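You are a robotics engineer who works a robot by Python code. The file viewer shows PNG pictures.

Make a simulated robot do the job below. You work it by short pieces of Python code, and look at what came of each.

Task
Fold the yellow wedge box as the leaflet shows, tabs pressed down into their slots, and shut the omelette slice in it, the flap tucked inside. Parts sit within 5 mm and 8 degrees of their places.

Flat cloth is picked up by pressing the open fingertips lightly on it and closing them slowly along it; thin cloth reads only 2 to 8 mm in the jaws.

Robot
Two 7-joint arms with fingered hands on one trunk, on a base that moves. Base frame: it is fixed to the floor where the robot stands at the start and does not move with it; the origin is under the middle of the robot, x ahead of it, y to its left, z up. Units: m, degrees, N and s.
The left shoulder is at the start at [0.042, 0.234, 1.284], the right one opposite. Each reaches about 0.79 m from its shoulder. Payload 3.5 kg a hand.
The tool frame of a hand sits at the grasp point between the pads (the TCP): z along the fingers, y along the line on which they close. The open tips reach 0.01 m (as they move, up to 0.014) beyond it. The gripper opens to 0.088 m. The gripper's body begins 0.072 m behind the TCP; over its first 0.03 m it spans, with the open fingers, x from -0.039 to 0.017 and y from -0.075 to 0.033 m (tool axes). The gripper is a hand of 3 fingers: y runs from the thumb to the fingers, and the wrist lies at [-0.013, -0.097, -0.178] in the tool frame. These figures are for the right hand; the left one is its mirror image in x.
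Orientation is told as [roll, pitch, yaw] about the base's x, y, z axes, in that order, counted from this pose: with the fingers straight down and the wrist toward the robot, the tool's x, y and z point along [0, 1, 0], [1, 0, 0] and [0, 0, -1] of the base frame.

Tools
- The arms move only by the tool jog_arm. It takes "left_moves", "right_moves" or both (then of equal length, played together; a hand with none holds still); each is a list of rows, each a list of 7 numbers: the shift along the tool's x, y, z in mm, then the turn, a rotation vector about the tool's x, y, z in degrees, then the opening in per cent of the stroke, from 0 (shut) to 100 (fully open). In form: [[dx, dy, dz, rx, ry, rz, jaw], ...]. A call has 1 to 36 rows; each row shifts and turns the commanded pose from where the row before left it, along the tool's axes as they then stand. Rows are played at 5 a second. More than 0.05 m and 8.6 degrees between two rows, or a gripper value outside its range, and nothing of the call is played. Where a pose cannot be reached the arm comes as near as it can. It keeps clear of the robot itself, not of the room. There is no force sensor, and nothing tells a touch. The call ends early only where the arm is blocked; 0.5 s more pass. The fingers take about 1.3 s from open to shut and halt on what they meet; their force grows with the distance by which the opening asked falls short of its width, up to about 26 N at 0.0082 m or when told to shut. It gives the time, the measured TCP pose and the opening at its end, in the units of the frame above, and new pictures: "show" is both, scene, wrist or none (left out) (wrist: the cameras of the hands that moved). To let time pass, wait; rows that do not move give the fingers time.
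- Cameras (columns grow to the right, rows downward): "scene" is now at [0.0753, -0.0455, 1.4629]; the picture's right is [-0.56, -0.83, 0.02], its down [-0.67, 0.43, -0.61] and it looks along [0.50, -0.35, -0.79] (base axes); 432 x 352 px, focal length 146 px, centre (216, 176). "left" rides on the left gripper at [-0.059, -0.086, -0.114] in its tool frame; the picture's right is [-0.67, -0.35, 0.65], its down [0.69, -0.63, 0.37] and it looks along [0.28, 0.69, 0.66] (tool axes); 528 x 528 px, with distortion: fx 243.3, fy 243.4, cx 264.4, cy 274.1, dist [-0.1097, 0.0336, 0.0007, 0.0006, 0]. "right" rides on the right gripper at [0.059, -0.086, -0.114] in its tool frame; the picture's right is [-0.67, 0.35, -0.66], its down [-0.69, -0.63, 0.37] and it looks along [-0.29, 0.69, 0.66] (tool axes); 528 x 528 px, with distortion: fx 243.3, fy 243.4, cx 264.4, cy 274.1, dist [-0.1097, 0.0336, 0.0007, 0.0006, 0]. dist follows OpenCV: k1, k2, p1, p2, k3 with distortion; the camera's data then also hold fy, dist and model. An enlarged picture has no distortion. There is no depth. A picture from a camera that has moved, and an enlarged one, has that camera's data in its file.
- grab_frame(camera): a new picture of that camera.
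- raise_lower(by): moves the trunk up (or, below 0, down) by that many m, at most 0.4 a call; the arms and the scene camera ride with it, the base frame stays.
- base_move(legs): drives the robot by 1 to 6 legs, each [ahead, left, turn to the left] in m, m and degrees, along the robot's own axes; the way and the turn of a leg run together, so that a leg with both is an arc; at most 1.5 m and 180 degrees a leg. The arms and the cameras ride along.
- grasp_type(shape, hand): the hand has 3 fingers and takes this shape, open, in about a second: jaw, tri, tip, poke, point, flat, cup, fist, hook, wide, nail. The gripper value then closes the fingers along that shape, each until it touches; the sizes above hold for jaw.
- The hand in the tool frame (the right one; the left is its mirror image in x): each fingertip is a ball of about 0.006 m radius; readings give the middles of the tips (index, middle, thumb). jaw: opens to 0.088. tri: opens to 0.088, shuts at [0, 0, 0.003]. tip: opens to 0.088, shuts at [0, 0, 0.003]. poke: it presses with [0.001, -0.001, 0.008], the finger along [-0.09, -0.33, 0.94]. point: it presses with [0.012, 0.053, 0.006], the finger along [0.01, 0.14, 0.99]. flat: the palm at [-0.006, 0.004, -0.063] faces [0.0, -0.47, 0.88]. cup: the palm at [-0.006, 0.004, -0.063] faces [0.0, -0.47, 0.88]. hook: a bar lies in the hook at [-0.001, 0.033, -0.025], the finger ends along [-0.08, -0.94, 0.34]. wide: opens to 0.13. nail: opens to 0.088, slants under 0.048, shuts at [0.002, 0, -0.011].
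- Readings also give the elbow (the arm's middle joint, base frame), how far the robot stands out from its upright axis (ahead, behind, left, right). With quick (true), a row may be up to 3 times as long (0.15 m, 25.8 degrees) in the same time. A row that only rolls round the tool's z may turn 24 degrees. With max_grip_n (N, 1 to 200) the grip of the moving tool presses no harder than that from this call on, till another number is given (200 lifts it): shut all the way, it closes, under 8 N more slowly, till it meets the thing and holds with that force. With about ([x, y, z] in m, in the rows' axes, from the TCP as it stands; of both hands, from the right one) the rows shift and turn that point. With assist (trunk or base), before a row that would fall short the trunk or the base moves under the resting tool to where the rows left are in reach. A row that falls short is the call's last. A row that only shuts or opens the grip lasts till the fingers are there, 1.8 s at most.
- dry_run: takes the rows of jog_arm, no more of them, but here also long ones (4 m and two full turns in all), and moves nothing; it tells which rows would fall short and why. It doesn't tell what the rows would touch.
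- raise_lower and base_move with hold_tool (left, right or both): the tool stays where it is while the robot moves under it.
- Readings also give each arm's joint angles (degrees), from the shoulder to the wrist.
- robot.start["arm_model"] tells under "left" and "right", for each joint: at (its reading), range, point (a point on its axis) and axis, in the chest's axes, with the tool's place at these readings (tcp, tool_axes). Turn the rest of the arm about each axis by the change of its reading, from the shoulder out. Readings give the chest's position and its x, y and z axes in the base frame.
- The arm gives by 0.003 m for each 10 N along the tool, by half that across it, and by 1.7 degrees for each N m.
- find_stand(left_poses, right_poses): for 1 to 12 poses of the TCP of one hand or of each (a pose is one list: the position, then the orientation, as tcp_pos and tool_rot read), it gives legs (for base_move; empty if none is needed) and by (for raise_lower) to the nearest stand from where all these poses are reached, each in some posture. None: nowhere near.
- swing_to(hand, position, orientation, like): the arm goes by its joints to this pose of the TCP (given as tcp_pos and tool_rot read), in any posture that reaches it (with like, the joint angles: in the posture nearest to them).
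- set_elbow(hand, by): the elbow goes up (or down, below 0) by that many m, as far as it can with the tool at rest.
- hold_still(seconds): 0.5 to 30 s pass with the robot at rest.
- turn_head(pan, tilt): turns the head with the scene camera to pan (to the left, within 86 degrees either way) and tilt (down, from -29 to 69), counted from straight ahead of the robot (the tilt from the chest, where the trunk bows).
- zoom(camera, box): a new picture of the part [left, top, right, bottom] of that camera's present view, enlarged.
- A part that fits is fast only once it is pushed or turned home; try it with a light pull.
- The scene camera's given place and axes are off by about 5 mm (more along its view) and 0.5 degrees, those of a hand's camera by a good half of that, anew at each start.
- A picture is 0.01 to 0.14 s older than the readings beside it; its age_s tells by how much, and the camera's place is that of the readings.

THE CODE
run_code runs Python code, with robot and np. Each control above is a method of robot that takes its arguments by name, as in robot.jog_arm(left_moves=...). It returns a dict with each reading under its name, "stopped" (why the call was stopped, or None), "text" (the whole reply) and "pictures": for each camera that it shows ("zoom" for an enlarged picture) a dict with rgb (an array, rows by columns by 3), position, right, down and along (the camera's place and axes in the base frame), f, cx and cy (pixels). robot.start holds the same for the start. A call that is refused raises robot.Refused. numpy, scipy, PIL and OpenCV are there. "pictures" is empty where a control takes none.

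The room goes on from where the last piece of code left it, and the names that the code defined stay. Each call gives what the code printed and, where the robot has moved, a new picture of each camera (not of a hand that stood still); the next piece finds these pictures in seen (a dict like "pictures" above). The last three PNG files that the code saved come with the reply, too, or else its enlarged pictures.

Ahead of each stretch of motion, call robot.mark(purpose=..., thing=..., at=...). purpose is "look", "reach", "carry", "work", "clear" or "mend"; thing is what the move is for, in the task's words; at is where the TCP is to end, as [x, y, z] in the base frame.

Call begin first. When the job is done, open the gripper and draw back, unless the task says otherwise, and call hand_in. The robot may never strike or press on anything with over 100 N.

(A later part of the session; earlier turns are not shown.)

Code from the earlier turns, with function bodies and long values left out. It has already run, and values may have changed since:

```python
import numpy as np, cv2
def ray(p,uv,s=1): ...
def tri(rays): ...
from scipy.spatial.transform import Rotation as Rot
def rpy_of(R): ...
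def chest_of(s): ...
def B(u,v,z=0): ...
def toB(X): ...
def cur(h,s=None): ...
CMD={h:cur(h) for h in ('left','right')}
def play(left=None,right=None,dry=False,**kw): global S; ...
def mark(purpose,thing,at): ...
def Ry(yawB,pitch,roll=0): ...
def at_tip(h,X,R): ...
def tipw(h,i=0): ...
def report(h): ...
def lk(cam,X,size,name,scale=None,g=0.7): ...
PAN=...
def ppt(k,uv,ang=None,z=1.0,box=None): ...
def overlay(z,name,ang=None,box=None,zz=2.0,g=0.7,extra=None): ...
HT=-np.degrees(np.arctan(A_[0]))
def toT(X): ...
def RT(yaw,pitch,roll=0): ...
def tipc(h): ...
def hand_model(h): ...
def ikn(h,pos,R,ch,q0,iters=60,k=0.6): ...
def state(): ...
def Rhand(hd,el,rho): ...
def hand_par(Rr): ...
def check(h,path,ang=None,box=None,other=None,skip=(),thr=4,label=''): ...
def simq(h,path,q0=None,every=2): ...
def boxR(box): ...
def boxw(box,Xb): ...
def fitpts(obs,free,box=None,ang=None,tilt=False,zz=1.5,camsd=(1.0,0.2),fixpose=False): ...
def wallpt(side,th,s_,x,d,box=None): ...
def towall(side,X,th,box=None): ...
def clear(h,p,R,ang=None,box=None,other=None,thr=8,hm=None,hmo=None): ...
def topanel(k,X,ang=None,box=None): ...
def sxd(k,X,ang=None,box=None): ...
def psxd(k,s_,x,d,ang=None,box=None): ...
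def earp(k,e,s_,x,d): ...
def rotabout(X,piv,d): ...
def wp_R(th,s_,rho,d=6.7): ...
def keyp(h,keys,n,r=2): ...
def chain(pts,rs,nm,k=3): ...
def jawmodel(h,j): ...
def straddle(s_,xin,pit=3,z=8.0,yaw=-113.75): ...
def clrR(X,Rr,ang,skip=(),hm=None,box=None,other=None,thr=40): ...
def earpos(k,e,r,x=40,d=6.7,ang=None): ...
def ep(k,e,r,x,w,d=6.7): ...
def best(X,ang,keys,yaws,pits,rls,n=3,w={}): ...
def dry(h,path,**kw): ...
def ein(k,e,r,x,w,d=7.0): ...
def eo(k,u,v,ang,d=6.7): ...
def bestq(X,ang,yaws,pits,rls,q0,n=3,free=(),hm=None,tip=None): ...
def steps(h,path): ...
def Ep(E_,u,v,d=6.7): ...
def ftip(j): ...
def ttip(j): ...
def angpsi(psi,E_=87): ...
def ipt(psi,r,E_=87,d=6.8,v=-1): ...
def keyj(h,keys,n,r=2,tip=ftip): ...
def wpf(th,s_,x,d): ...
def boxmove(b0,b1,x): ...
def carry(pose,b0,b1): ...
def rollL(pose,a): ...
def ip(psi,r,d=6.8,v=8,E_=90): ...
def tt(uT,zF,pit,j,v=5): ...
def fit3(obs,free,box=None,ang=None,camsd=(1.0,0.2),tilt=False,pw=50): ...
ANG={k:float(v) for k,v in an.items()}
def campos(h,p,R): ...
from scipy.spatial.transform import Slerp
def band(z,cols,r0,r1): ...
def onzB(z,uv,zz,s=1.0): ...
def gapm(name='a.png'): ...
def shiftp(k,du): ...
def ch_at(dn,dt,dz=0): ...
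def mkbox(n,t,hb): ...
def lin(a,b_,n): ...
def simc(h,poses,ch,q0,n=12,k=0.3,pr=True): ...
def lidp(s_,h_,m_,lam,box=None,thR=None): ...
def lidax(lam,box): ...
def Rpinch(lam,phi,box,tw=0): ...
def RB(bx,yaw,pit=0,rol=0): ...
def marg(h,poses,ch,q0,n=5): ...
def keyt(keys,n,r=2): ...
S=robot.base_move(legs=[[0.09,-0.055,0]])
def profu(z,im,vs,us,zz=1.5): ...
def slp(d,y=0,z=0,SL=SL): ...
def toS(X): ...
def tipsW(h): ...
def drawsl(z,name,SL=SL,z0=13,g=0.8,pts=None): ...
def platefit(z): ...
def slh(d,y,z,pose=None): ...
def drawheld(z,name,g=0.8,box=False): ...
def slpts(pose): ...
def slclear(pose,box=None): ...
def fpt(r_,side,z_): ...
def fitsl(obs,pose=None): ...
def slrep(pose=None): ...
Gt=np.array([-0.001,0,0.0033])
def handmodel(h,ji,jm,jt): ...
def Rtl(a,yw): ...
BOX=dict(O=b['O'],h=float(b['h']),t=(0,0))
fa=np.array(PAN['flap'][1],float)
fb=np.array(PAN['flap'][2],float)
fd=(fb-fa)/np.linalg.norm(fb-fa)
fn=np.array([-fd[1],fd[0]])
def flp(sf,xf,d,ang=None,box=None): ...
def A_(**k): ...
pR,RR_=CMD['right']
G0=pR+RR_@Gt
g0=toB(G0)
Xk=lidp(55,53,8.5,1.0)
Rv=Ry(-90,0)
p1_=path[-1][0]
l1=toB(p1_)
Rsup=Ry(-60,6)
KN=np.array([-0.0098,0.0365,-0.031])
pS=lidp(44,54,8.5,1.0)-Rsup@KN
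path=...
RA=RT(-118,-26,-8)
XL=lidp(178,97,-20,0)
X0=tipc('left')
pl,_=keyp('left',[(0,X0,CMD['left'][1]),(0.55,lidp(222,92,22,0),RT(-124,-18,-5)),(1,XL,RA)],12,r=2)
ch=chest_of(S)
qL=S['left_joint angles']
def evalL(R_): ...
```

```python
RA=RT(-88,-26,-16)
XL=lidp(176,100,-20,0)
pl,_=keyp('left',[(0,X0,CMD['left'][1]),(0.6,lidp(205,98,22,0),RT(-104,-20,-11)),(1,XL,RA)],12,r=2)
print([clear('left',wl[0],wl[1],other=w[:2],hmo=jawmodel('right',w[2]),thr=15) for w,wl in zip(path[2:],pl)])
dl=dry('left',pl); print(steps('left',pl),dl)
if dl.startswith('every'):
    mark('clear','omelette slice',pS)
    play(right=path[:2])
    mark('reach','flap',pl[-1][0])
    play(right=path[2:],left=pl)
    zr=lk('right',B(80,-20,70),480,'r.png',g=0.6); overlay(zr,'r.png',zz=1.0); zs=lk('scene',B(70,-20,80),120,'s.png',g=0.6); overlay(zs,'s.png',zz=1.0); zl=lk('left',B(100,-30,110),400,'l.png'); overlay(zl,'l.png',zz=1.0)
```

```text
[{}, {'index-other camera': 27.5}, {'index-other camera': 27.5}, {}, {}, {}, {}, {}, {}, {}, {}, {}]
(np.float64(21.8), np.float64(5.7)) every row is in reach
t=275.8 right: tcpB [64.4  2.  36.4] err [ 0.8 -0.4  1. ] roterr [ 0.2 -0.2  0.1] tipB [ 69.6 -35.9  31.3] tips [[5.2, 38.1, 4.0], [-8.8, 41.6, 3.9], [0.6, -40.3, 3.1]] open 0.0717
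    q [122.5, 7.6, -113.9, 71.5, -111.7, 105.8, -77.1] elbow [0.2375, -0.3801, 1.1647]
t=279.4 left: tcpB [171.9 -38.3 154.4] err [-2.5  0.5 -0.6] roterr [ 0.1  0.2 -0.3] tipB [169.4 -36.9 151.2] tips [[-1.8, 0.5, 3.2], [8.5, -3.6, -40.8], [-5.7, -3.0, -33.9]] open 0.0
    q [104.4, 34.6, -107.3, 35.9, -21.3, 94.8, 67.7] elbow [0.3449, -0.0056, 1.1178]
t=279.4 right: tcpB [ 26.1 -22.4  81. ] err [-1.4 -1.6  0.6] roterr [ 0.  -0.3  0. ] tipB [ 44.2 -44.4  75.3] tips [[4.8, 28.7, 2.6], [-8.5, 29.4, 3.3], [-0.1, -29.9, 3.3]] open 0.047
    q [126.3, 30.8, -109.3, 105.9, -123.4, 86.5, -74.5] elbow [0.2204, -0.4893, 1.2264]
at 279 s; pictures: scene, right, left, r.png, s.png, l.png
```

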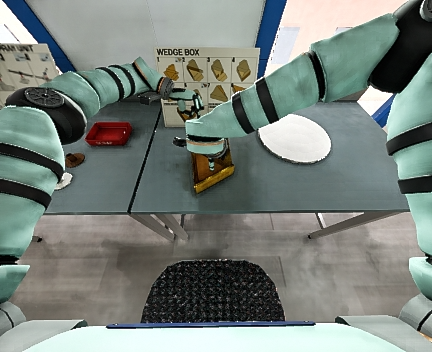

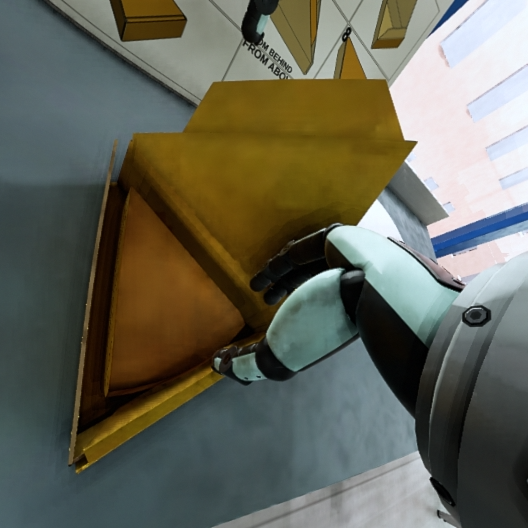

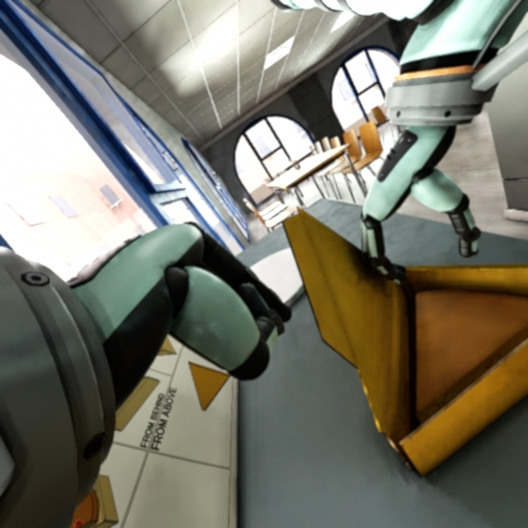

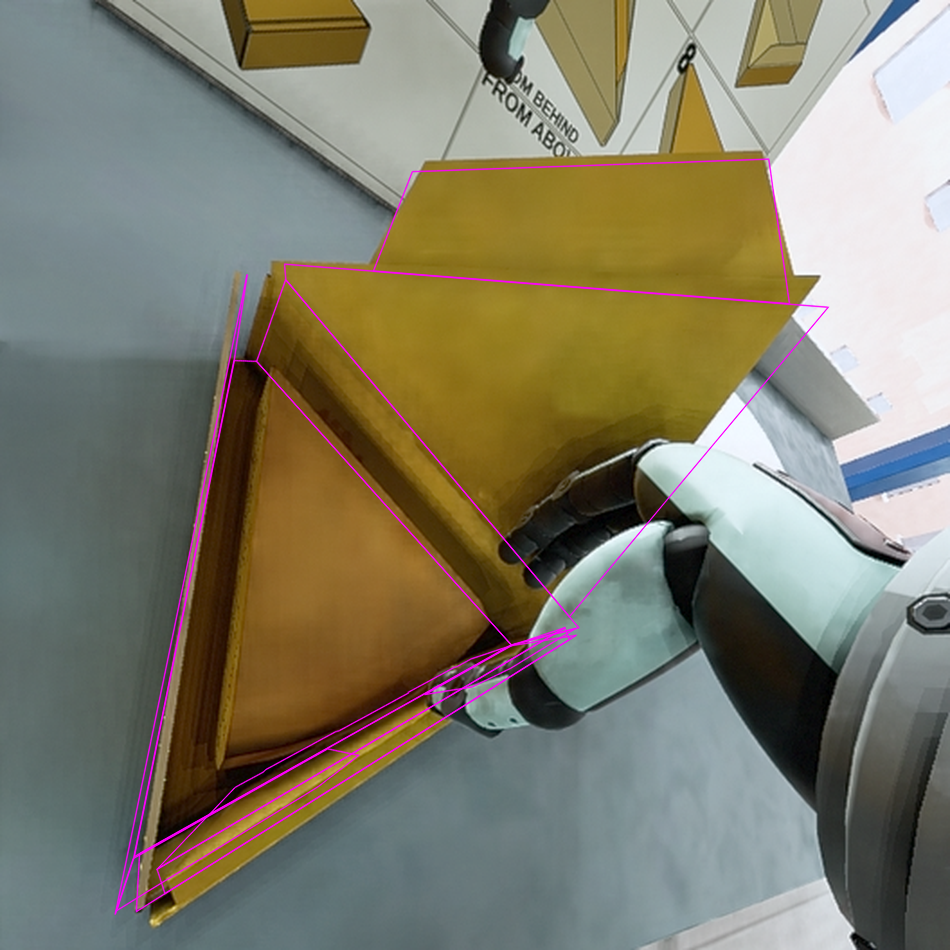

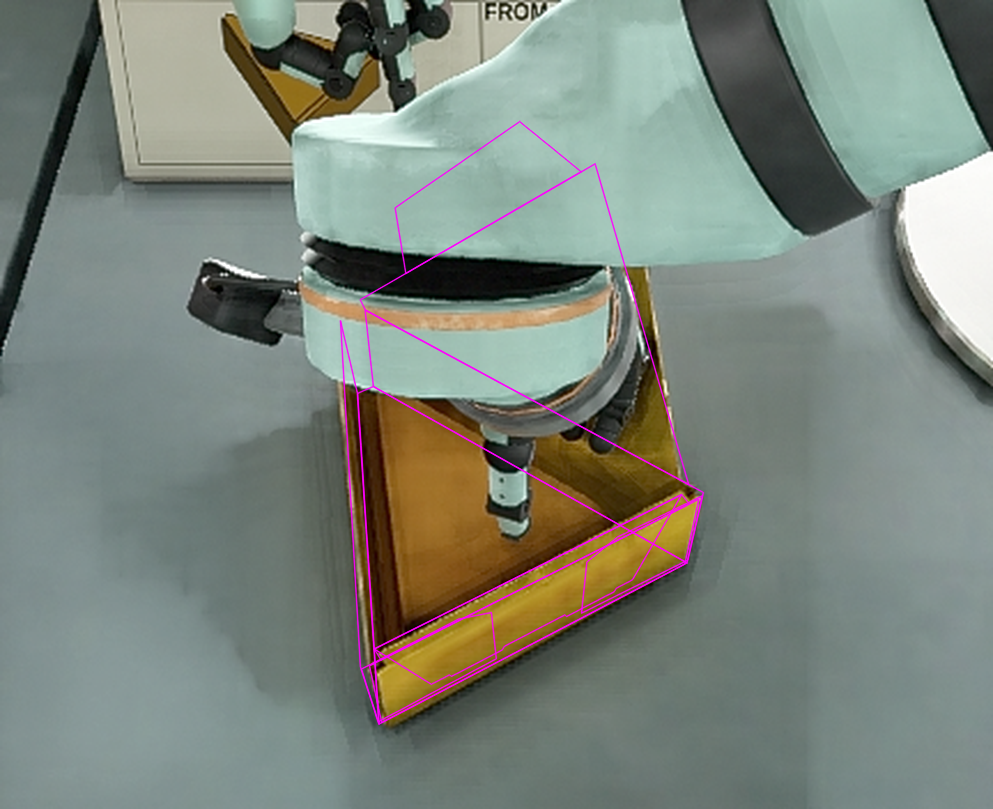

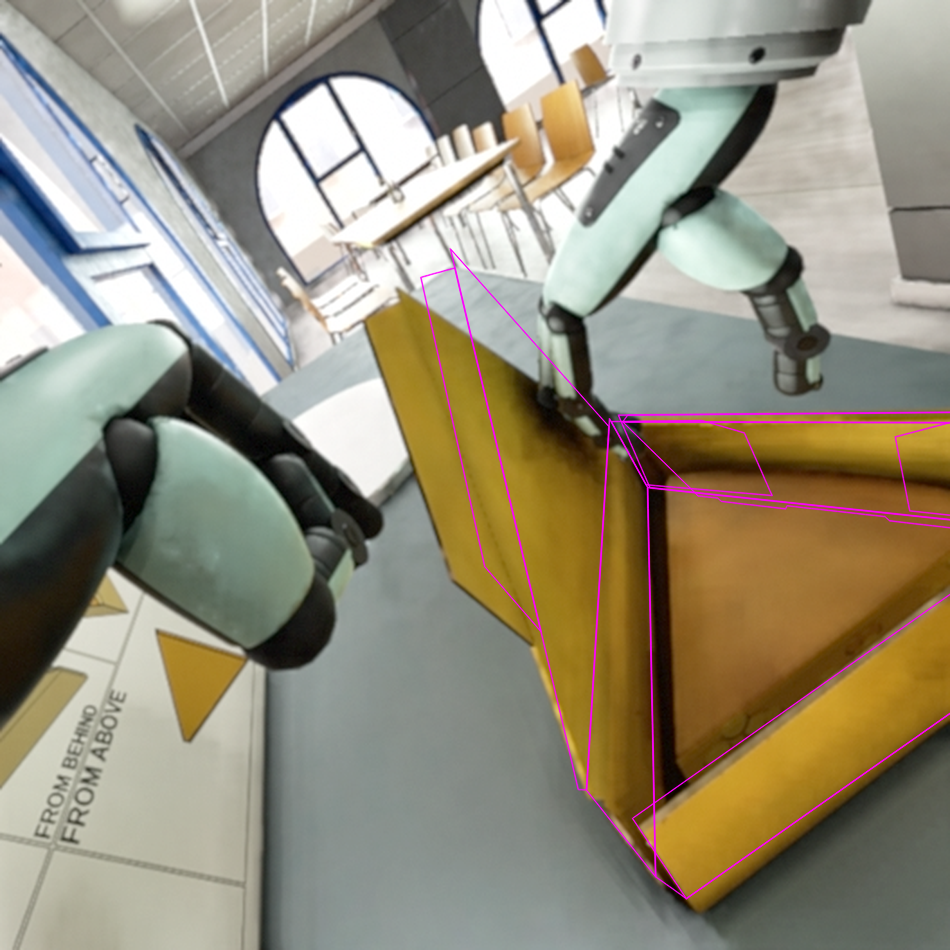

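```python
zr1=lk('right',lidp(120,80,-10,0),310,'a.png',g=0.6); zl1=lk('left',lidp(125,95,-15,0),210,'b.png',g=0.6); zl2=lk('left',B(172,0,35),130,'c.png',g=0.55)
```

```text
at 279 s; pictures: a.png, b.png, c.png
```

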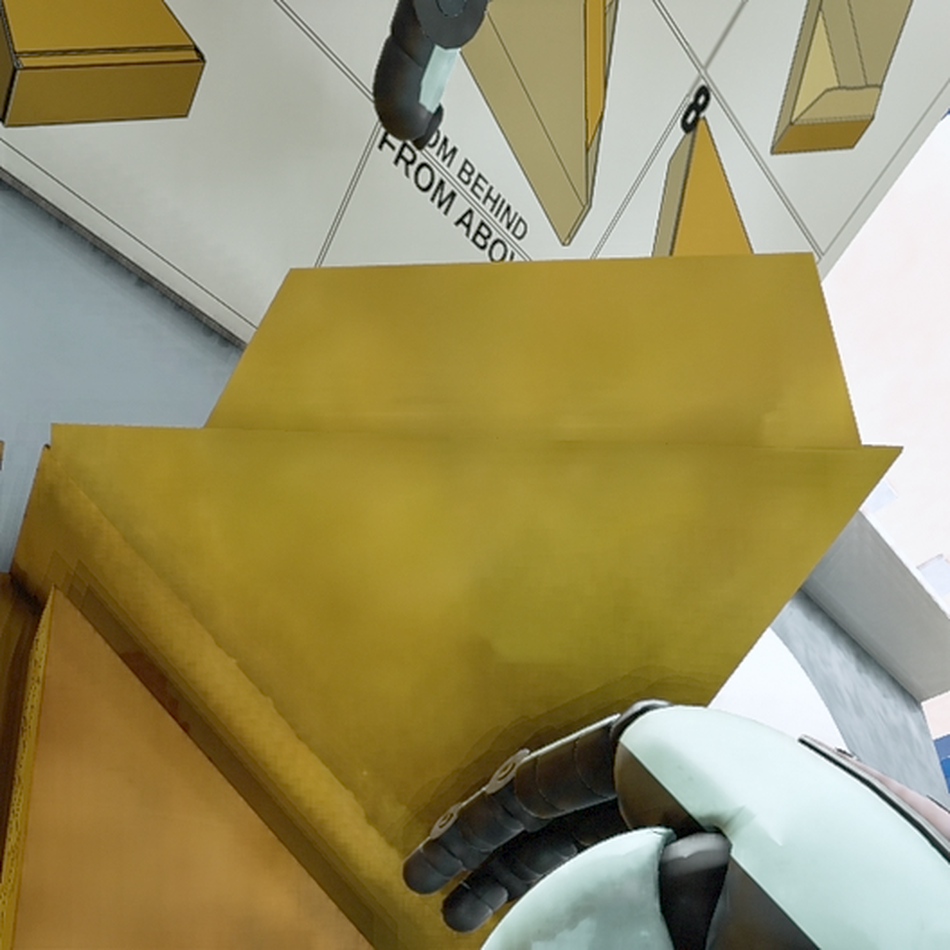

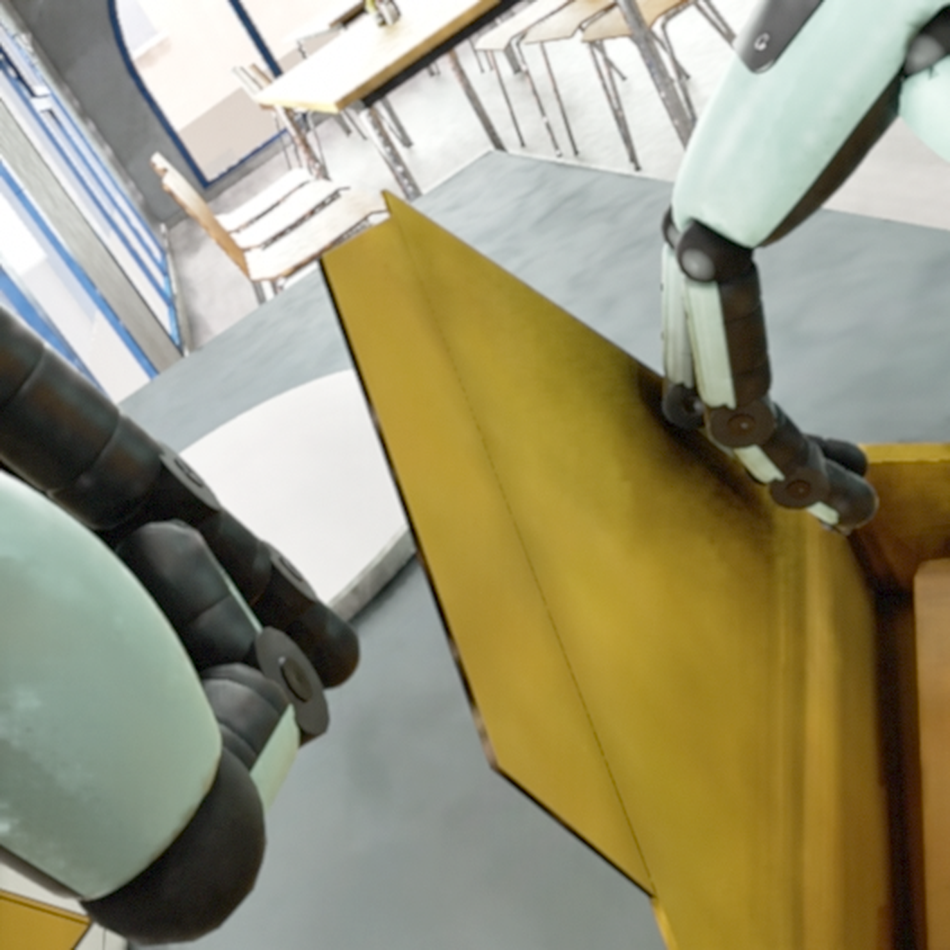

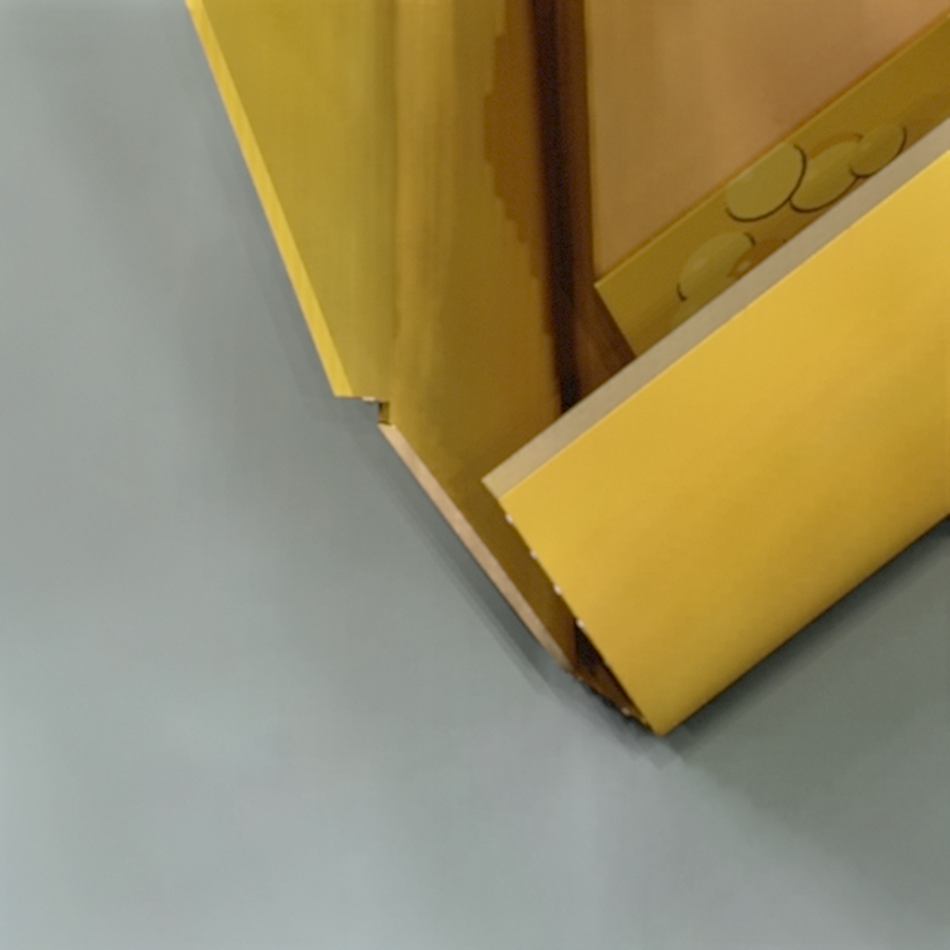

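```python
def tolid(X):
    d,z_,m=lidax(0,BOX); q=(X-B(0,-81.2,0))*1000; return np.array([q@d,q@z_,q@m])
T3={}
for nm,a,b_ in [('lidtop',(zr1,(903,447)),(zl1,(385,190))),('fh rear',(zr1,(861,445)),(zl1,(391,217))),('ft rear',(zr1,(812,253)),(zl1,(322,257))),('ft front',(zr1,(290,268)),(zl1,(497,768))),('fh front',(zr1,(206,428)),(zl1,(655,897))),
                ('lid front',(zr1,(52,424)),(zl2,(350,396))),('R top',(zr1,(45,446)),(zl2,(391,424))),('L top',(zr,(239,272)),(zl2,(491,488))),('slice tip',(zr1,(54,586)),(zl2,(596,286)))]:
    x,r=tri([ray(a[0],a[1],1.8),ray(b_[0],b_[1],1.8)]); T3[nm]=x; print(nm,toB(x).round(1),tolid(x).round(1),r)
D=lambda a,b_:round(1000*np.linalg.norm(T3[a]-T3[b_]),1)
print(D('lid front','lidtop'),D('lid front','fh front'),D('fh front','fh rear'),D('ft front','ft rear'),D('fh front','ft front'),D('fh rear','ft rear'))
obs=[(zr1,(903,447),'lid',(138.7,-226.1)),(zl1,(385,190),'lid',(138.7,-226.1)),(zr1,(812,253),'flap',(170.6,-215.5)),(zl1,(320,257),'flap',(170.6,-215.5)),(zr1,(290,268),'flap',(201.5,-127.2)),(zl1,(493,768),'flap',(201.5,-127.2)),
     (zr1,(206,428),'flap',(184.6,-97.4)),(zl1,(652,898),'flap',(184.6,-97.4)),(zr1,(52,424),'lid',(199.3,-56.2)),(zl2,(342,396),'lid',(199.3,-56.2)),(zr1,(45,446),'R',(195,-52.4)),(zl2,(385,425),'R',(195,-52.4)),
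     (zr,(239,272),'L',(195,52.4)),(zl2,(491,488),'L',(195,52.4)),(zl2,(655,732),'L',(174,4.6)),(zl2,(571,668),'R',(174,-4.6)),(zr,(141,907),'L',(21,129)),(zr,(155,922),'E',(-52.7,79.7)),
     (zs,(381,723),'E',(0,79.9)),(zs,(689,562),'E',(0,-79.9)),(zs,(702,497),'E',(-52.7,-79.7)),(zs,(378,672),'E',(-52.7,79.7))]
b,an,cams=fitpts(obs,['L','R','lid','flap','E'],zz=1.0)
```

```text
lidtop [ 79.9 -83.9 187.1] [ 72.  187.1 -34.6] [np.float64(1.0), np.float64(1.0)]
fh rear [ 83.7 -81.7 182.5] [ 76.4 182.5 -34.2] [np.float64(0.9), np.float64(0.9)]
ft rear [110.9 -69.9 189. ] [106.1 189.  -34.4] [np.float64(0.8), np.float64(0.8)]
ft front [161.5 -27.7 123.3] [169.4 123.3 -16.1] [np.float64(0.5), np.float64(0.5)]
fh front [155.  -21.2  88. ] [166.   88.   -7.5] [np.float64(0.7), np.float64(0.7)]
lid front [177.3  -1.9  58.3] [194.2  58.3   1.2] [np.float64(0.3), np.float64(0.3)]
R top [176.   -0.8  52.4] [193.5  52.4   2.7] [np.float64(0.5), np.float64(0.5)]
L top [175.9   8.6  52.2] [197.1  52.2  11.4] [np.float64(0.4), np.float64(0.4)]
slice tip [148.5   2.4  35.9] [169.6  35.9  16.7] [np.float64(0.2), np.float64(0.2)]
181.1 41.8 133.0 93.1 36.5 30.3
T [ 111.9 -217.8    0. ] hd 32.5 tilt [0 0] {'L': (np.float64(89.7), np.float64(0.8)), 'R': (np.float64(89.2), np.float64(1.0)), 'lid': (np.float64(-12.8), np.float64(1.4)), 'flap': (np.float64(-3.0), np.float64(2.8)), 'E': (np.float64(85.6), np.float64(1.1))} res [1.5 0.7 0.2 0.2 0.9 0.8 0.7 1.5 1.3 1.8 0.9 1.  0.2 0.7 0.6 0.7 0.7 0.4 2.4 3.2 0.3 0.3]
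at 279 s; pictures: none, as the robot has not moved
```

```python
BOX=dict(O=b['O'],h=float(b['h']),t=(0,0)); ANG.update({k:float(an[k]) for k in ('L','R','lid','flap','E')})
z5=lk('right',B(8,55,35),130,'a.png',g=0.5); z6=lk('left',B(3,70,40),130,'b.png',g=0.6); z7=lk('scene',B(3,0,40),72,'c.png',g=0.7)
print(toB(z5['position']),toB(z6['position']))
```

```text
[ 38.2781  67.2337 204.2936] [218.0922  80.8819 229.8492]
at 279 s; pictures: a.png, b.png, c.png
```

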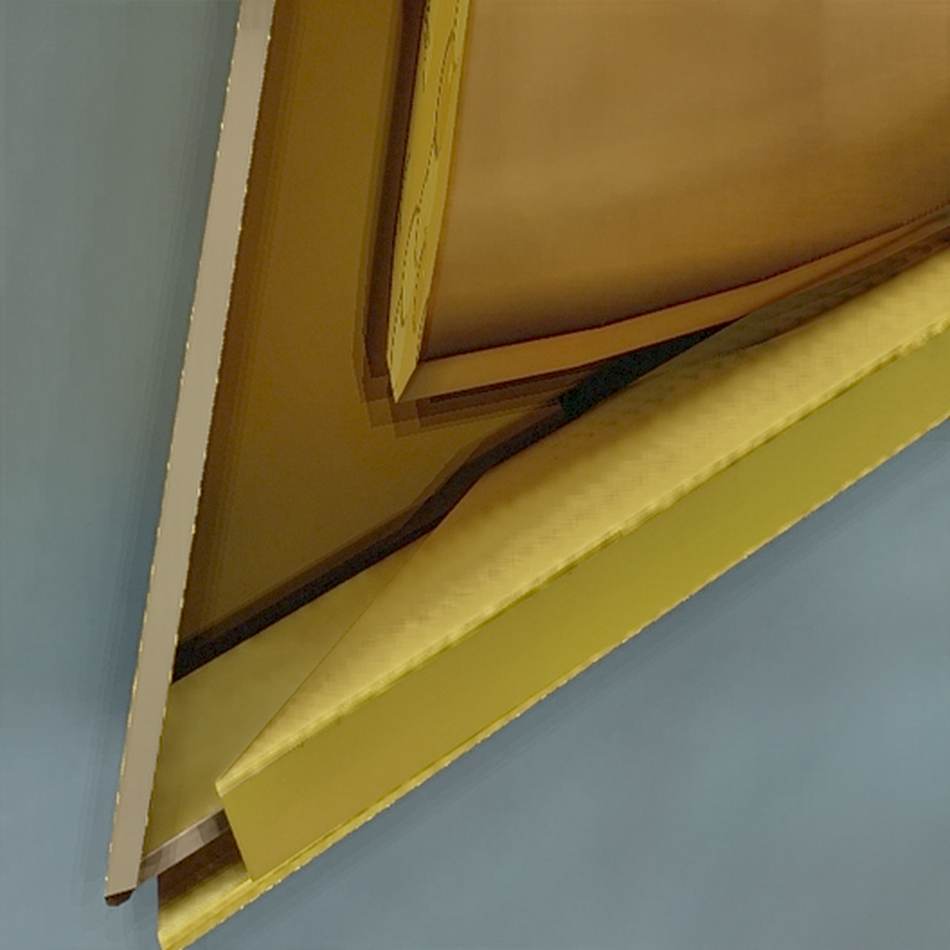

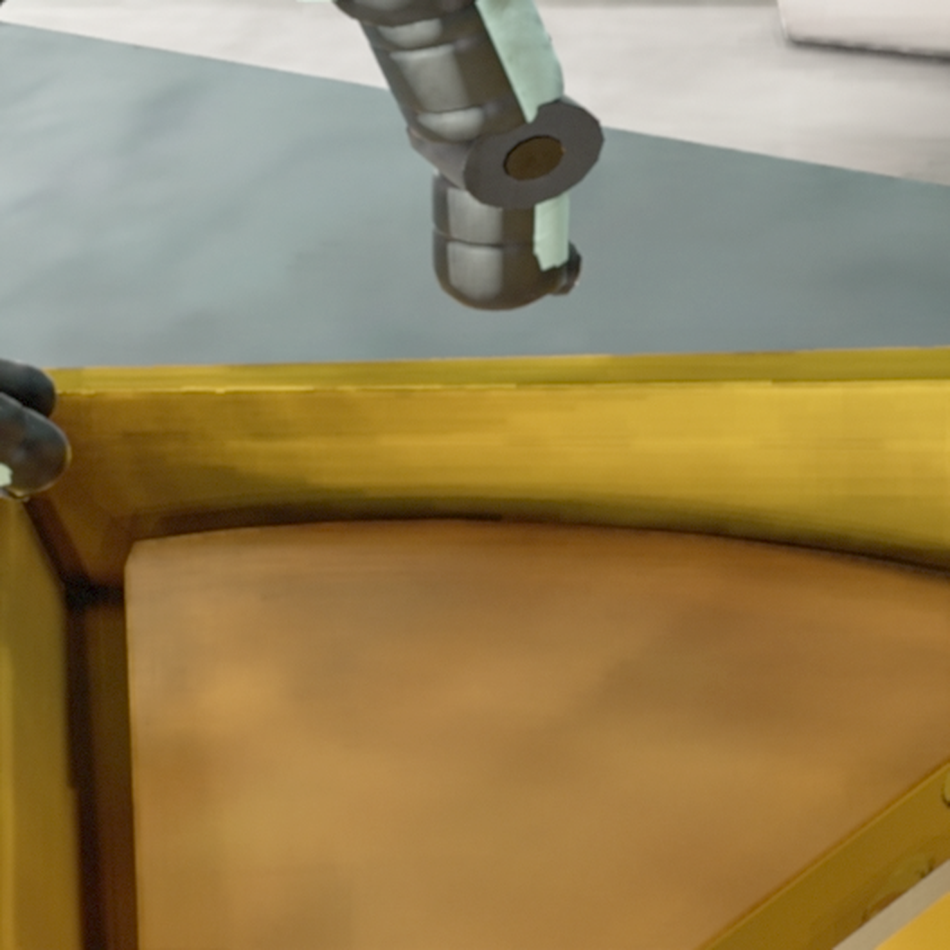

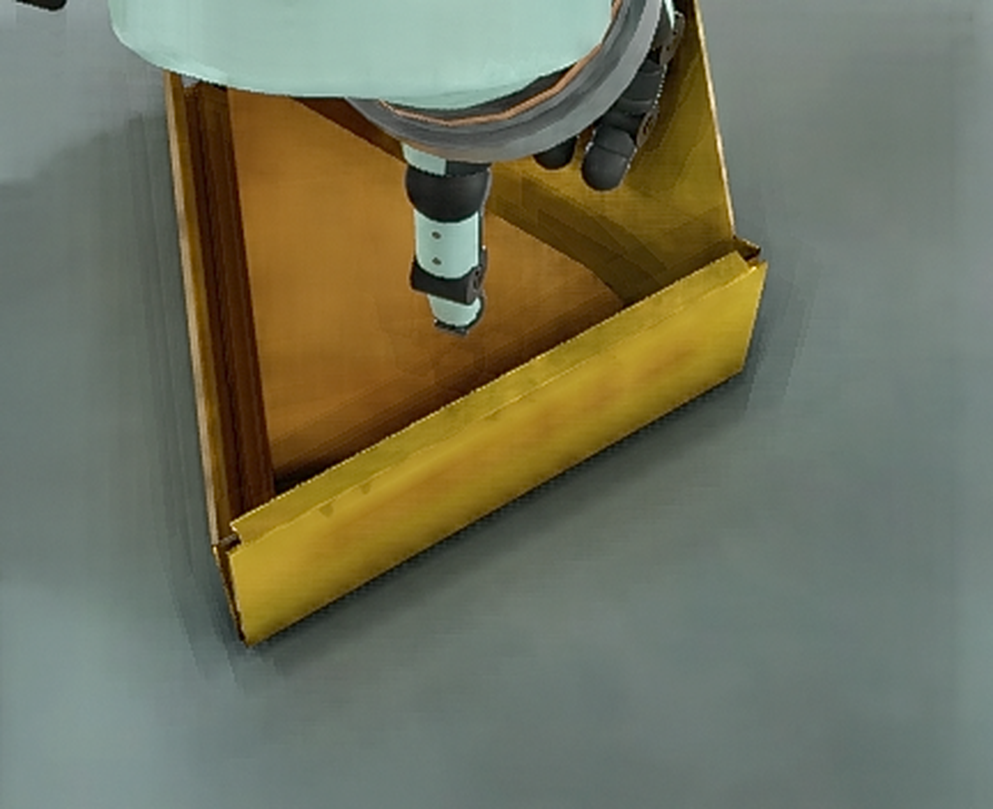

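```python
eL=CMD['left'][0]-cur('left')[0]; print(eL*1000)
hmR=jawmodel('right',54)
X0=tipc('left'); RA2=RT(-88,-26,-20)
def fk_(th,lam,xf=20,d=5.75,sf=103): return flp(sf,xf,d,A_(flap=th,lid=lam))+eL
lam0=ANG['lid']
keys=[(0,X0,RA,0),(0.2,fk_(-3,lam0,30,16,100),RA2,-3),(0.32,fk_(-3,lam0,20,9),RA2,-3),(0.44,fk_(15,lam0+1),RA2,15),(0.58,fk_(38,lam0+1.5),RA2,38),(0.72,fk_(60,lam0+1.5),RA2,60),(0.86,fk_(80,lam0+1.5),RA2,80),(1,fk_(96,lam0+1.5),RA2,96)]
pl,ex=keyp('left',keys,18,r=2)
for w,th in zip(pl,ex): print(toB(w[0]).round(0),round(th),clear('left',w[0]-eL,w[1],ang=A_(flap=th),other=cur('right'),hmo=hmR,thr=5),clear('right',*cur('right'),ang=A_(flap=th),hm=hmR,thr=8).keys()&{'index-flap','palm-flap','middle-flap'})
print(steps('left',pl),dry('left',pl))
```

```text
[2.5138 0.3116 0.5705]
[170. -47. 154.] 0 {} set()
[166. -53. 152.] -1 {} set()
[160. -61. 150.] -2 {} set()
[154. -64. 148.] -3 {} set()
[149. -62. 146.] -3 {} set()
[142. -60. 145.] -3 {'ball-flap': 3.0, 'index-flap': 0.6} set()
[140. -56. 146.] 5 {'ball-flap': 0.5, 'index-flap': -0.8} set()
[138. -50. 149.] 15 {'ball-flap': -2.4, 'nail-flap': 4.0, 'index-flap': -2.4} set()
[137. -46. 149.] 25 {'ball-flap': -3.2, 'nail-flap': 2.2, 'index-flap': -2.5} set()
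[134. -43. 149.] 35 {'ball-flap': -3.2, 'nail-flap': 1.0, 'index-flap': -1.9} set()
[132. -40. 149.] 45 {'ball-flap': -3.1, 'nail-flap': 0.0, 'index-flap': -1.2} set()
[129. -37. 148.] 55 {'ball-flap': -3.0, 'nail-flap': -0.9, 'index-flap': -0.5} set()
[127. -36. 147.] 64 {'ball-flap': -2.7, 'nail-flap': -1.5, 'index-flap': 0.2} set()
[124. -34. 146.] 73 {'ball-flap': -2.6, 'nail-flap': -1.5, 'index-flap': 0.6} set()
[122. -33. 145.] 82 {'ball-flap': -2.3, 'nail-flap': -1.5, 'index-flap': 1.2} set()
[119. -33. 143.] 89 {'ball-flap': -2.1, 'nail-flap': -1.5, 'index-flap': 1.4} set()
[118. -33. 142.] 94 {'ball-flap': -1.9, 'nail-flap': -1.5, 'index-flap': 1.7} set()
[117. -33. 142.] 96 {'ball-flap': -1.8, 'nail-flap': -1.5, 'index-flap': 1.8} set()
(np.float64(10.0), np.float64(1.3)) every row is in reach
at 279 s; pictures: scene
```

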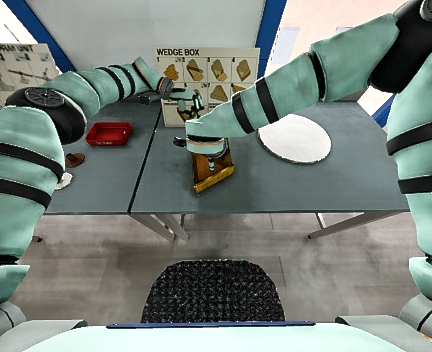

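```python
mark('work','flap',pl[14][0])
play(left=pl[:15]); report('right')
an_=A_(flap=82,lid=lam0+1.5)
zr1=lk('right',lidp(120,80,-10,0),330,'a.png',g=0.6); overlay(zr1,'a.png',an_,zz=1.0,g=0.6); zl1=lk('left',lidp(125,75,0,0),330,'b.png',g=0.6); overlay(zl1,'b.png',an_,zz=1.0,g=0.6)
zs=lk('scene',B(70,-20,80),120,'s.png',g=0.6); overlay(zs,'s.png',an_,zz=1.0)
```

```text
t=283.6 left: tcpB [119.3 -33.1 144.1] err [-2.2  0.3 -0.5] roterr [ 0.1 -0.   0.1] tipB [116.8 -31.4 141.1] tips [[-1.8, 0.5, 3.2], [8.5, -3.6, -40.8], [-5.7, -3.0, -33.9]] open 0.0
    q [105.5, 42.2, -105.7, 57.6, -17.4, 80.6, 74.6] elbow [0.34, 0.0263, 1.1363]
t=283.6 right: tcpB [ 23.9 -21.5  81.1] err [-1.5 -1.5  0.7] roterr [ 0.  -0.3 -0.1] tipB [ 41.4 -44.1  75.4] tips [[4.8, 28.7, 2.6], [-8.5, 29.4, 3.3], [-0.1, -29.9, 3.3]] open 0.047
    q [126.3, 30.8, -109.3, 105.9, -123.4, 86.5, -74.5] elbow [0.2204, -0.4893, 1.2264]
at 284 s; pictures: scene, left, a.png, b.png, s.png
```

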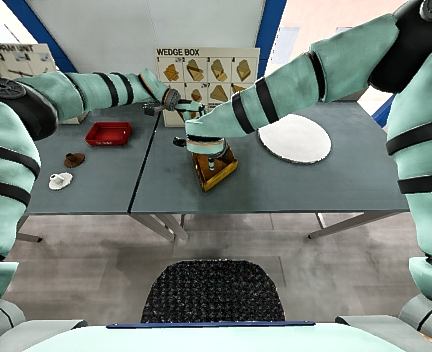

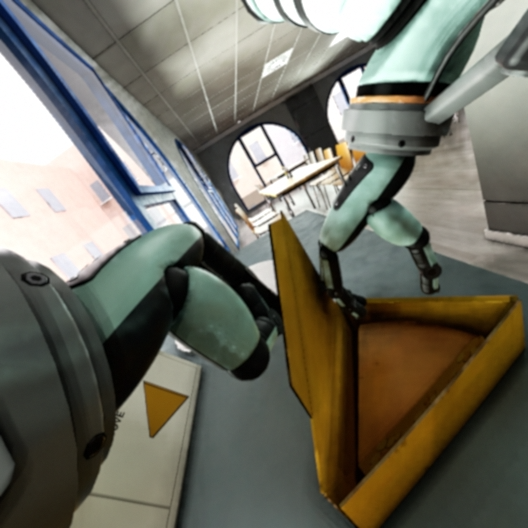

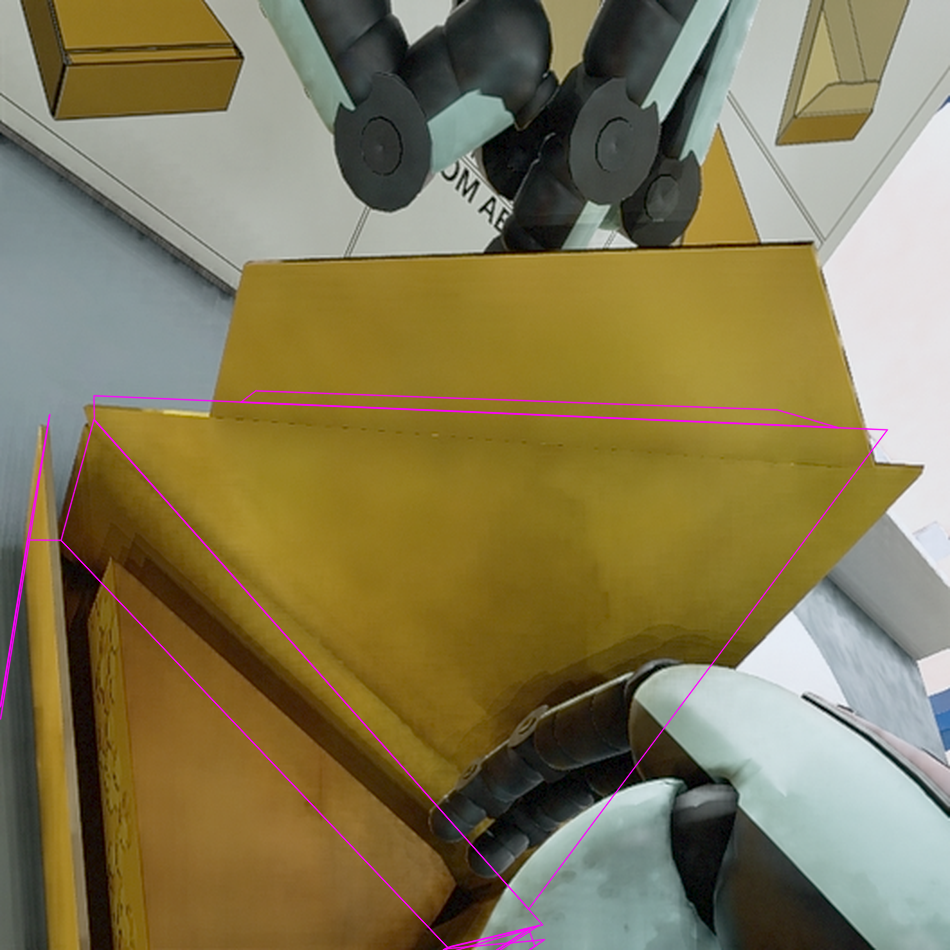

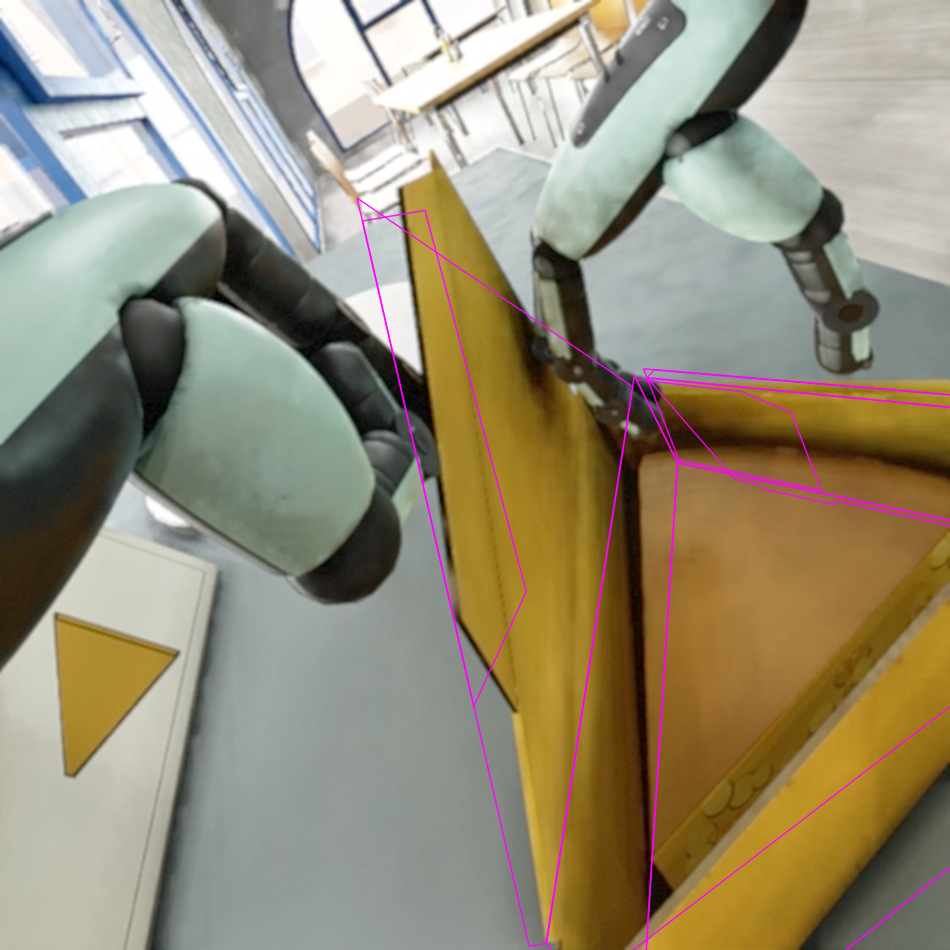

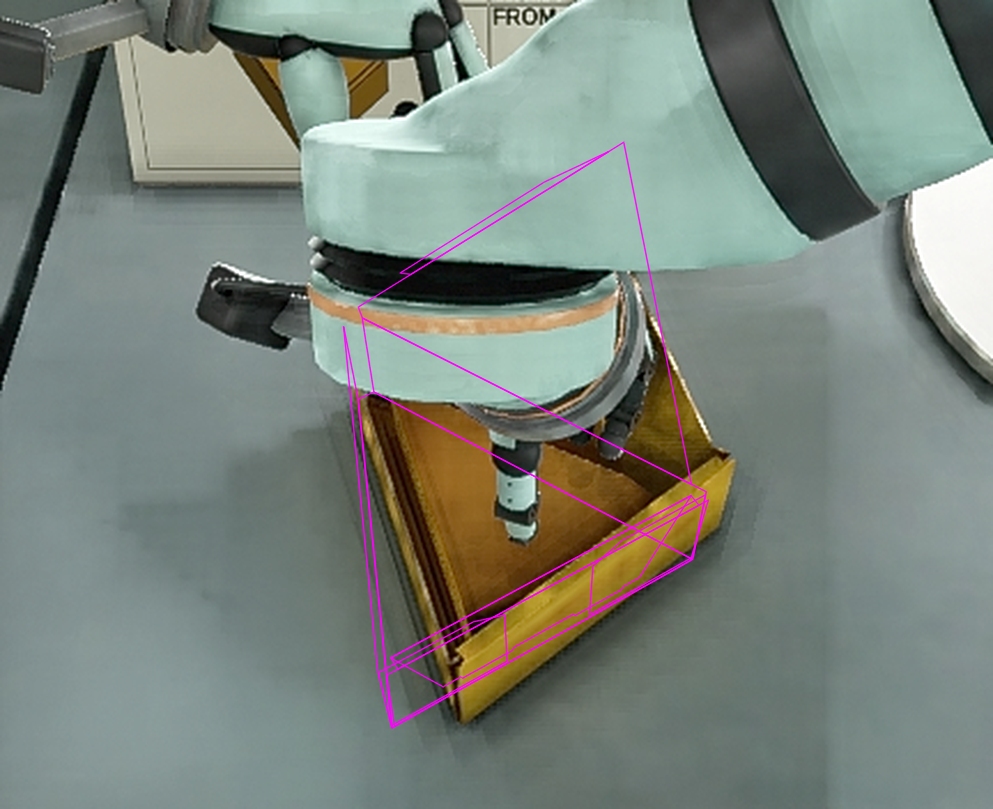

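```python
obs=[(zr1,(922,466),'lid',(138.7,-226.1)),(zl1,(433,150),'lid',(138.7,-226.1)),(zr1,(817,243),'flap',(170.6,-215.5)),(zl1,(401,189),'flap',(170.6,-215.5)),(zr1,(246,262),'flap',(201.5,-127.2)),(zl1,(457,618),'flap',(201.5,-127.2)),
     (zr1,(211,416),'flap',(184.6,-97.4)),(zl1,(514,712),'flap',(184.6,-97.4)),(zr1,(86,406),'lid',(199.3,-56.2)),(zr1,(85,425),'R',(195,-52.4)),(zr1,(42,426),'L',(195,52.4)),
     (zs,(463,722),'E',(0,79.9)),(zs,(724,523),'E',(0,-79.9)),(zs,(736,460),'E',(-52.7,-79.7)),(zs,(459,664),'E',(-52.7,79.7))]
b,an,cams=fitpts(obs,['L','R','lid','flap','E'],zz=1.0)
BOX=dict(O=b['O'],h=float(b['h']),t=(0,0)); ANG.update({k:float(an[k]) for k in ('R','lid','flap')})
print('left tip',tolid(tipw('left')).round(1),'right TCP',tolid(cur('right')[0]).round(1),clear('left',*cur('left'),thr=6),clear('right',*cur('right'),hm=hmR,thr=6))
ch=chest_of(S); qR=S['right_joint angles']
for lam in (0,15):
  for phi,(s_,h_) in [(0,(62,104)),(15,(68,100)),(30,(74,96)),(42,(76,94))]:
    Rp_=Rpinch(lam,phi,BOX); p_=lidp(s_,h_,0,lam)-Rp_@np.array([0,0,0.003]); q=simc('right',[cur('right'),(p_,Rp_)],ch,qR,pr=False)
    c={}
    for th in (0,60,100):
        for k,v in clear('right',p_,Rp_,ang=A_(lid=lam,flap=th),hm=jawmodel('right',2),thr=12).items():
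            if 'flap' in k or k.startswith(('palm','flange','camera')): c[k]=min(v,c.get(k,99))
    print(lam,phi,np.round(np.array(rpy_of(Rp_))-[0,0,HT]),q.round(0),c)
```

```text
T [ 122.9 -238.     0. ] hd 40.8 tilt [0 0] {'L': (np.float64(89.1), np.float64(1.5)), 'R': (np.float64(89.5), np.float64(2.1)), 'lid': (np.float64(6.6), np.float64(2.5)), 'flap': (np.float64(0.1), np.float64(2.3)), 'E': (np.float64(88.5), np.float64(1.4))} res [1.4 0.9 0.2 1.  0.5 0.5 0.8 1.6 1.6 0.5 0.3 0.3 1.8 1.1 0.4]
left tip [128.4 141.1   4.2] right TCP [55.  81.1 62. ] {'ball-lid': 5.3, 'nail-lid': 5.3, 'ball-flap': -2.8, 'nail-flap': 3.6, 'index-flap': -2.1} {}
0 0 [  0.   0. -25.] [ 132.   37. -109.  100. -123.   88.  -91.] {'thumb-flap': 6.9}
0 15 [ 15.   0. -25.] [ 128.   44. -106.  109. -132.   79.  -73.] {'thumb-flap': 6.1}
0 30 [ 30.   0. -25.] [ 123.   50. -106.  117. -147.   71.  -54.] {'thumb-flap': 6.7}
0 42 [ 42.   0. -25.] [ 118.   54. -106.  121. -162.   67.  -38.] {'thumb-flap': 10.1}
15 0 [  0. -15. -25.] [ 138.   29. -114.  109. -134.   95.  -75.] {'thumb-flap': 6.9}
15 15 [ 15. -15. -25.] [ 136.   35. -115.  118. -147.   88.  -57.] {'thumb-flap': 6.1}
15 30 [ 30. -15. -25.] [ 135.   38. -120.  124. -163.   83.  -37.] {'thumb-flap': 6.7}
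15 42 [ 42. -15. -25.] [ 148.   25. -141.  127. -164.   72.    5.] {'thumb-flap': 10.1}
at 284 s; pictures: none, as the robot has not moved
```

```python
LAM=4.0; ANG.update(lid=LAM)
def lw(s_,z_,m_):
    d,ez,m=lidax(0,BOX); return B(0,-81.2,0)+(d*s_+ez*z_+m*m_)/1000
Rp_=Rpinch(LAM,27,BOX); pP=lidp(73,97,0,LAM)-Rp_@np.array([0,0,0.003]); print(tolid(pP).round(1))
pR,RR_=CMD['right']; eR=CMD['right'][0]-cur('right')[0]
sl=Slerp([0,1],Rot.from_matrix(np.array([RR_,Rp_])))
pr=keyt([(0,pR,RR_,54),(0.33,lw(22,125,58),sl(0.45).as_matrix(),48),(0.62,lw(27,174,14),sl(0.95).as_matrix(),40),(0.8,lw(48,168,9),Rp_,34),(1,pP+eR*0.6,Rp_,30)],15,r=2)
RA=RT(-80,-26,-20); SF=140
def fk_(th,lam,xf=20,d=5.75,sf=None): return flp(sf or SF,xf,d,A_(flap=th,lid=lam))+eL
X0=tipc('left')
pl,_=keyp('left',[(0,X0,CMD['left'][1]),(0.4,fk_(0,LAM,24,17,112),RA),(1,fk_(0,LAM,21,15),RA)],9,r=2); pl=pl+[pl[-1]]*6
for w,wl in zip(pr,pl): print(tolid(w[0]).round(0),round(w[2]),clear('right',w[0],w[1],hm=jawmodel('right',w[2]),thr=9),clear('left',wl[0],wl[1],other=w[:2],hmo=jawmodel('right',w[2]),thr=3))
for th in (0,30,60,80,97):
    w=at_tip('left',fk_(th,LAM),RA); print(th,clear('left',w[0],w[1],ang=A_(flap=th),other=(pP,Rp_),hmo=jawmodel('right',2),thr=-2),ikn('left',w[0],w[1],ch,S['left_joint angles'])[0].round(0))
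print(steps('right',pr),dry('right',pr),steps('left',pl),dry('left',pl))
```

```text
[ 71.6 152.7   5.6]
[53. 83. 64.] 54 {} {'ball-flap': -2.4, 'index-flap': -1.9}
[45. 90. 65.] 54 {} {}
[ 36. 100.  65.] 54 {} {}
[ 29. 110.  63.] 50 {} {}
[ 24. 122.  59.] 50 {} {}
[ 20. 135.  53.] 50 {} {}
[ 19. 152.  40.] 44 {} {}
[ 22. 167.  25.] 44 {} {}
[ 27. 174.  14.] 40 {} {}
[ 34. 173.  10.] 40 {} {}
[ 44. 169.   9.] 35 {} {}
[ 54. 165.   8.] 35 {} {}
[ 63. 160.   7.] 35 {} {}
[ 70. 155.   6.] 31 {} {'nail-other index': 27.3}
[ 73. 152.   6.] 30 {} {'nail-other index': 25.0}
0 {'nail-other index': 24.9} [ 107.   48. -100.   69.  -16.   64.   89.]
30 {'nail-other index': 27.1} [ 107.   50. -100.   73.  -16.   62.   89.]
60 {'nail-other itip': 25.9} [ 107.   51. -100.   76.  -15.   60.   90.]
80 {'nail-other thumb': 20.5} [ 107.   52. -100.   78.  -14.   58.   90.]
97 {'nail-other thumb': 15.4} [ 107.   52. -100.   79.  -14.   57.   90.]
(np.float64(21.4), np.float64(3.8)) every row is in reach (np.float64(8.4), np.float64(2.9)) every row is in reach
at 284 s; pictures: scene
```

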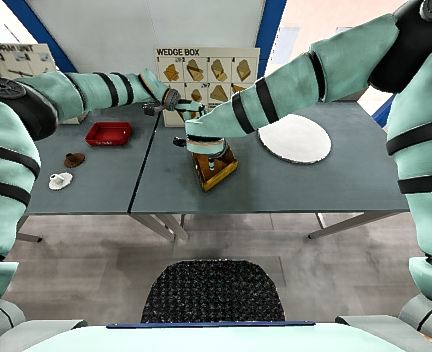

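```python
mark('mend','lid',pP)
play(right=pr[:10],left=pl[:10])
zr1=lk('right',lidp(100,90,0,LAM),380,'a.png',g=0.6); overlay(zr1,'a.png',zz=1.0,g=0.6); zl1=lk('left',lidp(100,90,0,LAM),330,'b.png',g=0.6); overlay(zl1,'b.png',zz=1.0,g=0.6)
```

```text
t=286.1 left: tcpB [106.5 -47.1 177. ] err [-3.3  0.6 -1.6] roterr [ 0.1  0.1 -0.3] tipB [104.8 -44.8 175.1] tips [[-1.9, 0.1, 1.7], [8.5, -3.6, -40.8], [-5.7, -3.0, -33.9]] open 0.0
    q [109.7, 45.5, -104.8, 65.8, -11.9, 66.7, 85.8] elbow [0.3383, 0.0422, 1.1618]
t=286.1 right: tcpB [ 26.7 -60.2 173.1] err [-0.2 -2.2  0.4] roterr [ 0.3  0.  -0.1] tipB [ 40.7 -79.  174.7] tips [[4.9, 23.0, 1.9], [-9.2, 22.3, 3.3], [-0.2, -24.4, 2.5]] open 0.0348
    q [128.8, 55.1, -107.9, 124.9, -146.5, 76.6, -57.2] elbow [0.1554, -0.5955, 1.2545]
at 286 s; pictures: scene, right, left, a.png, b.png
```

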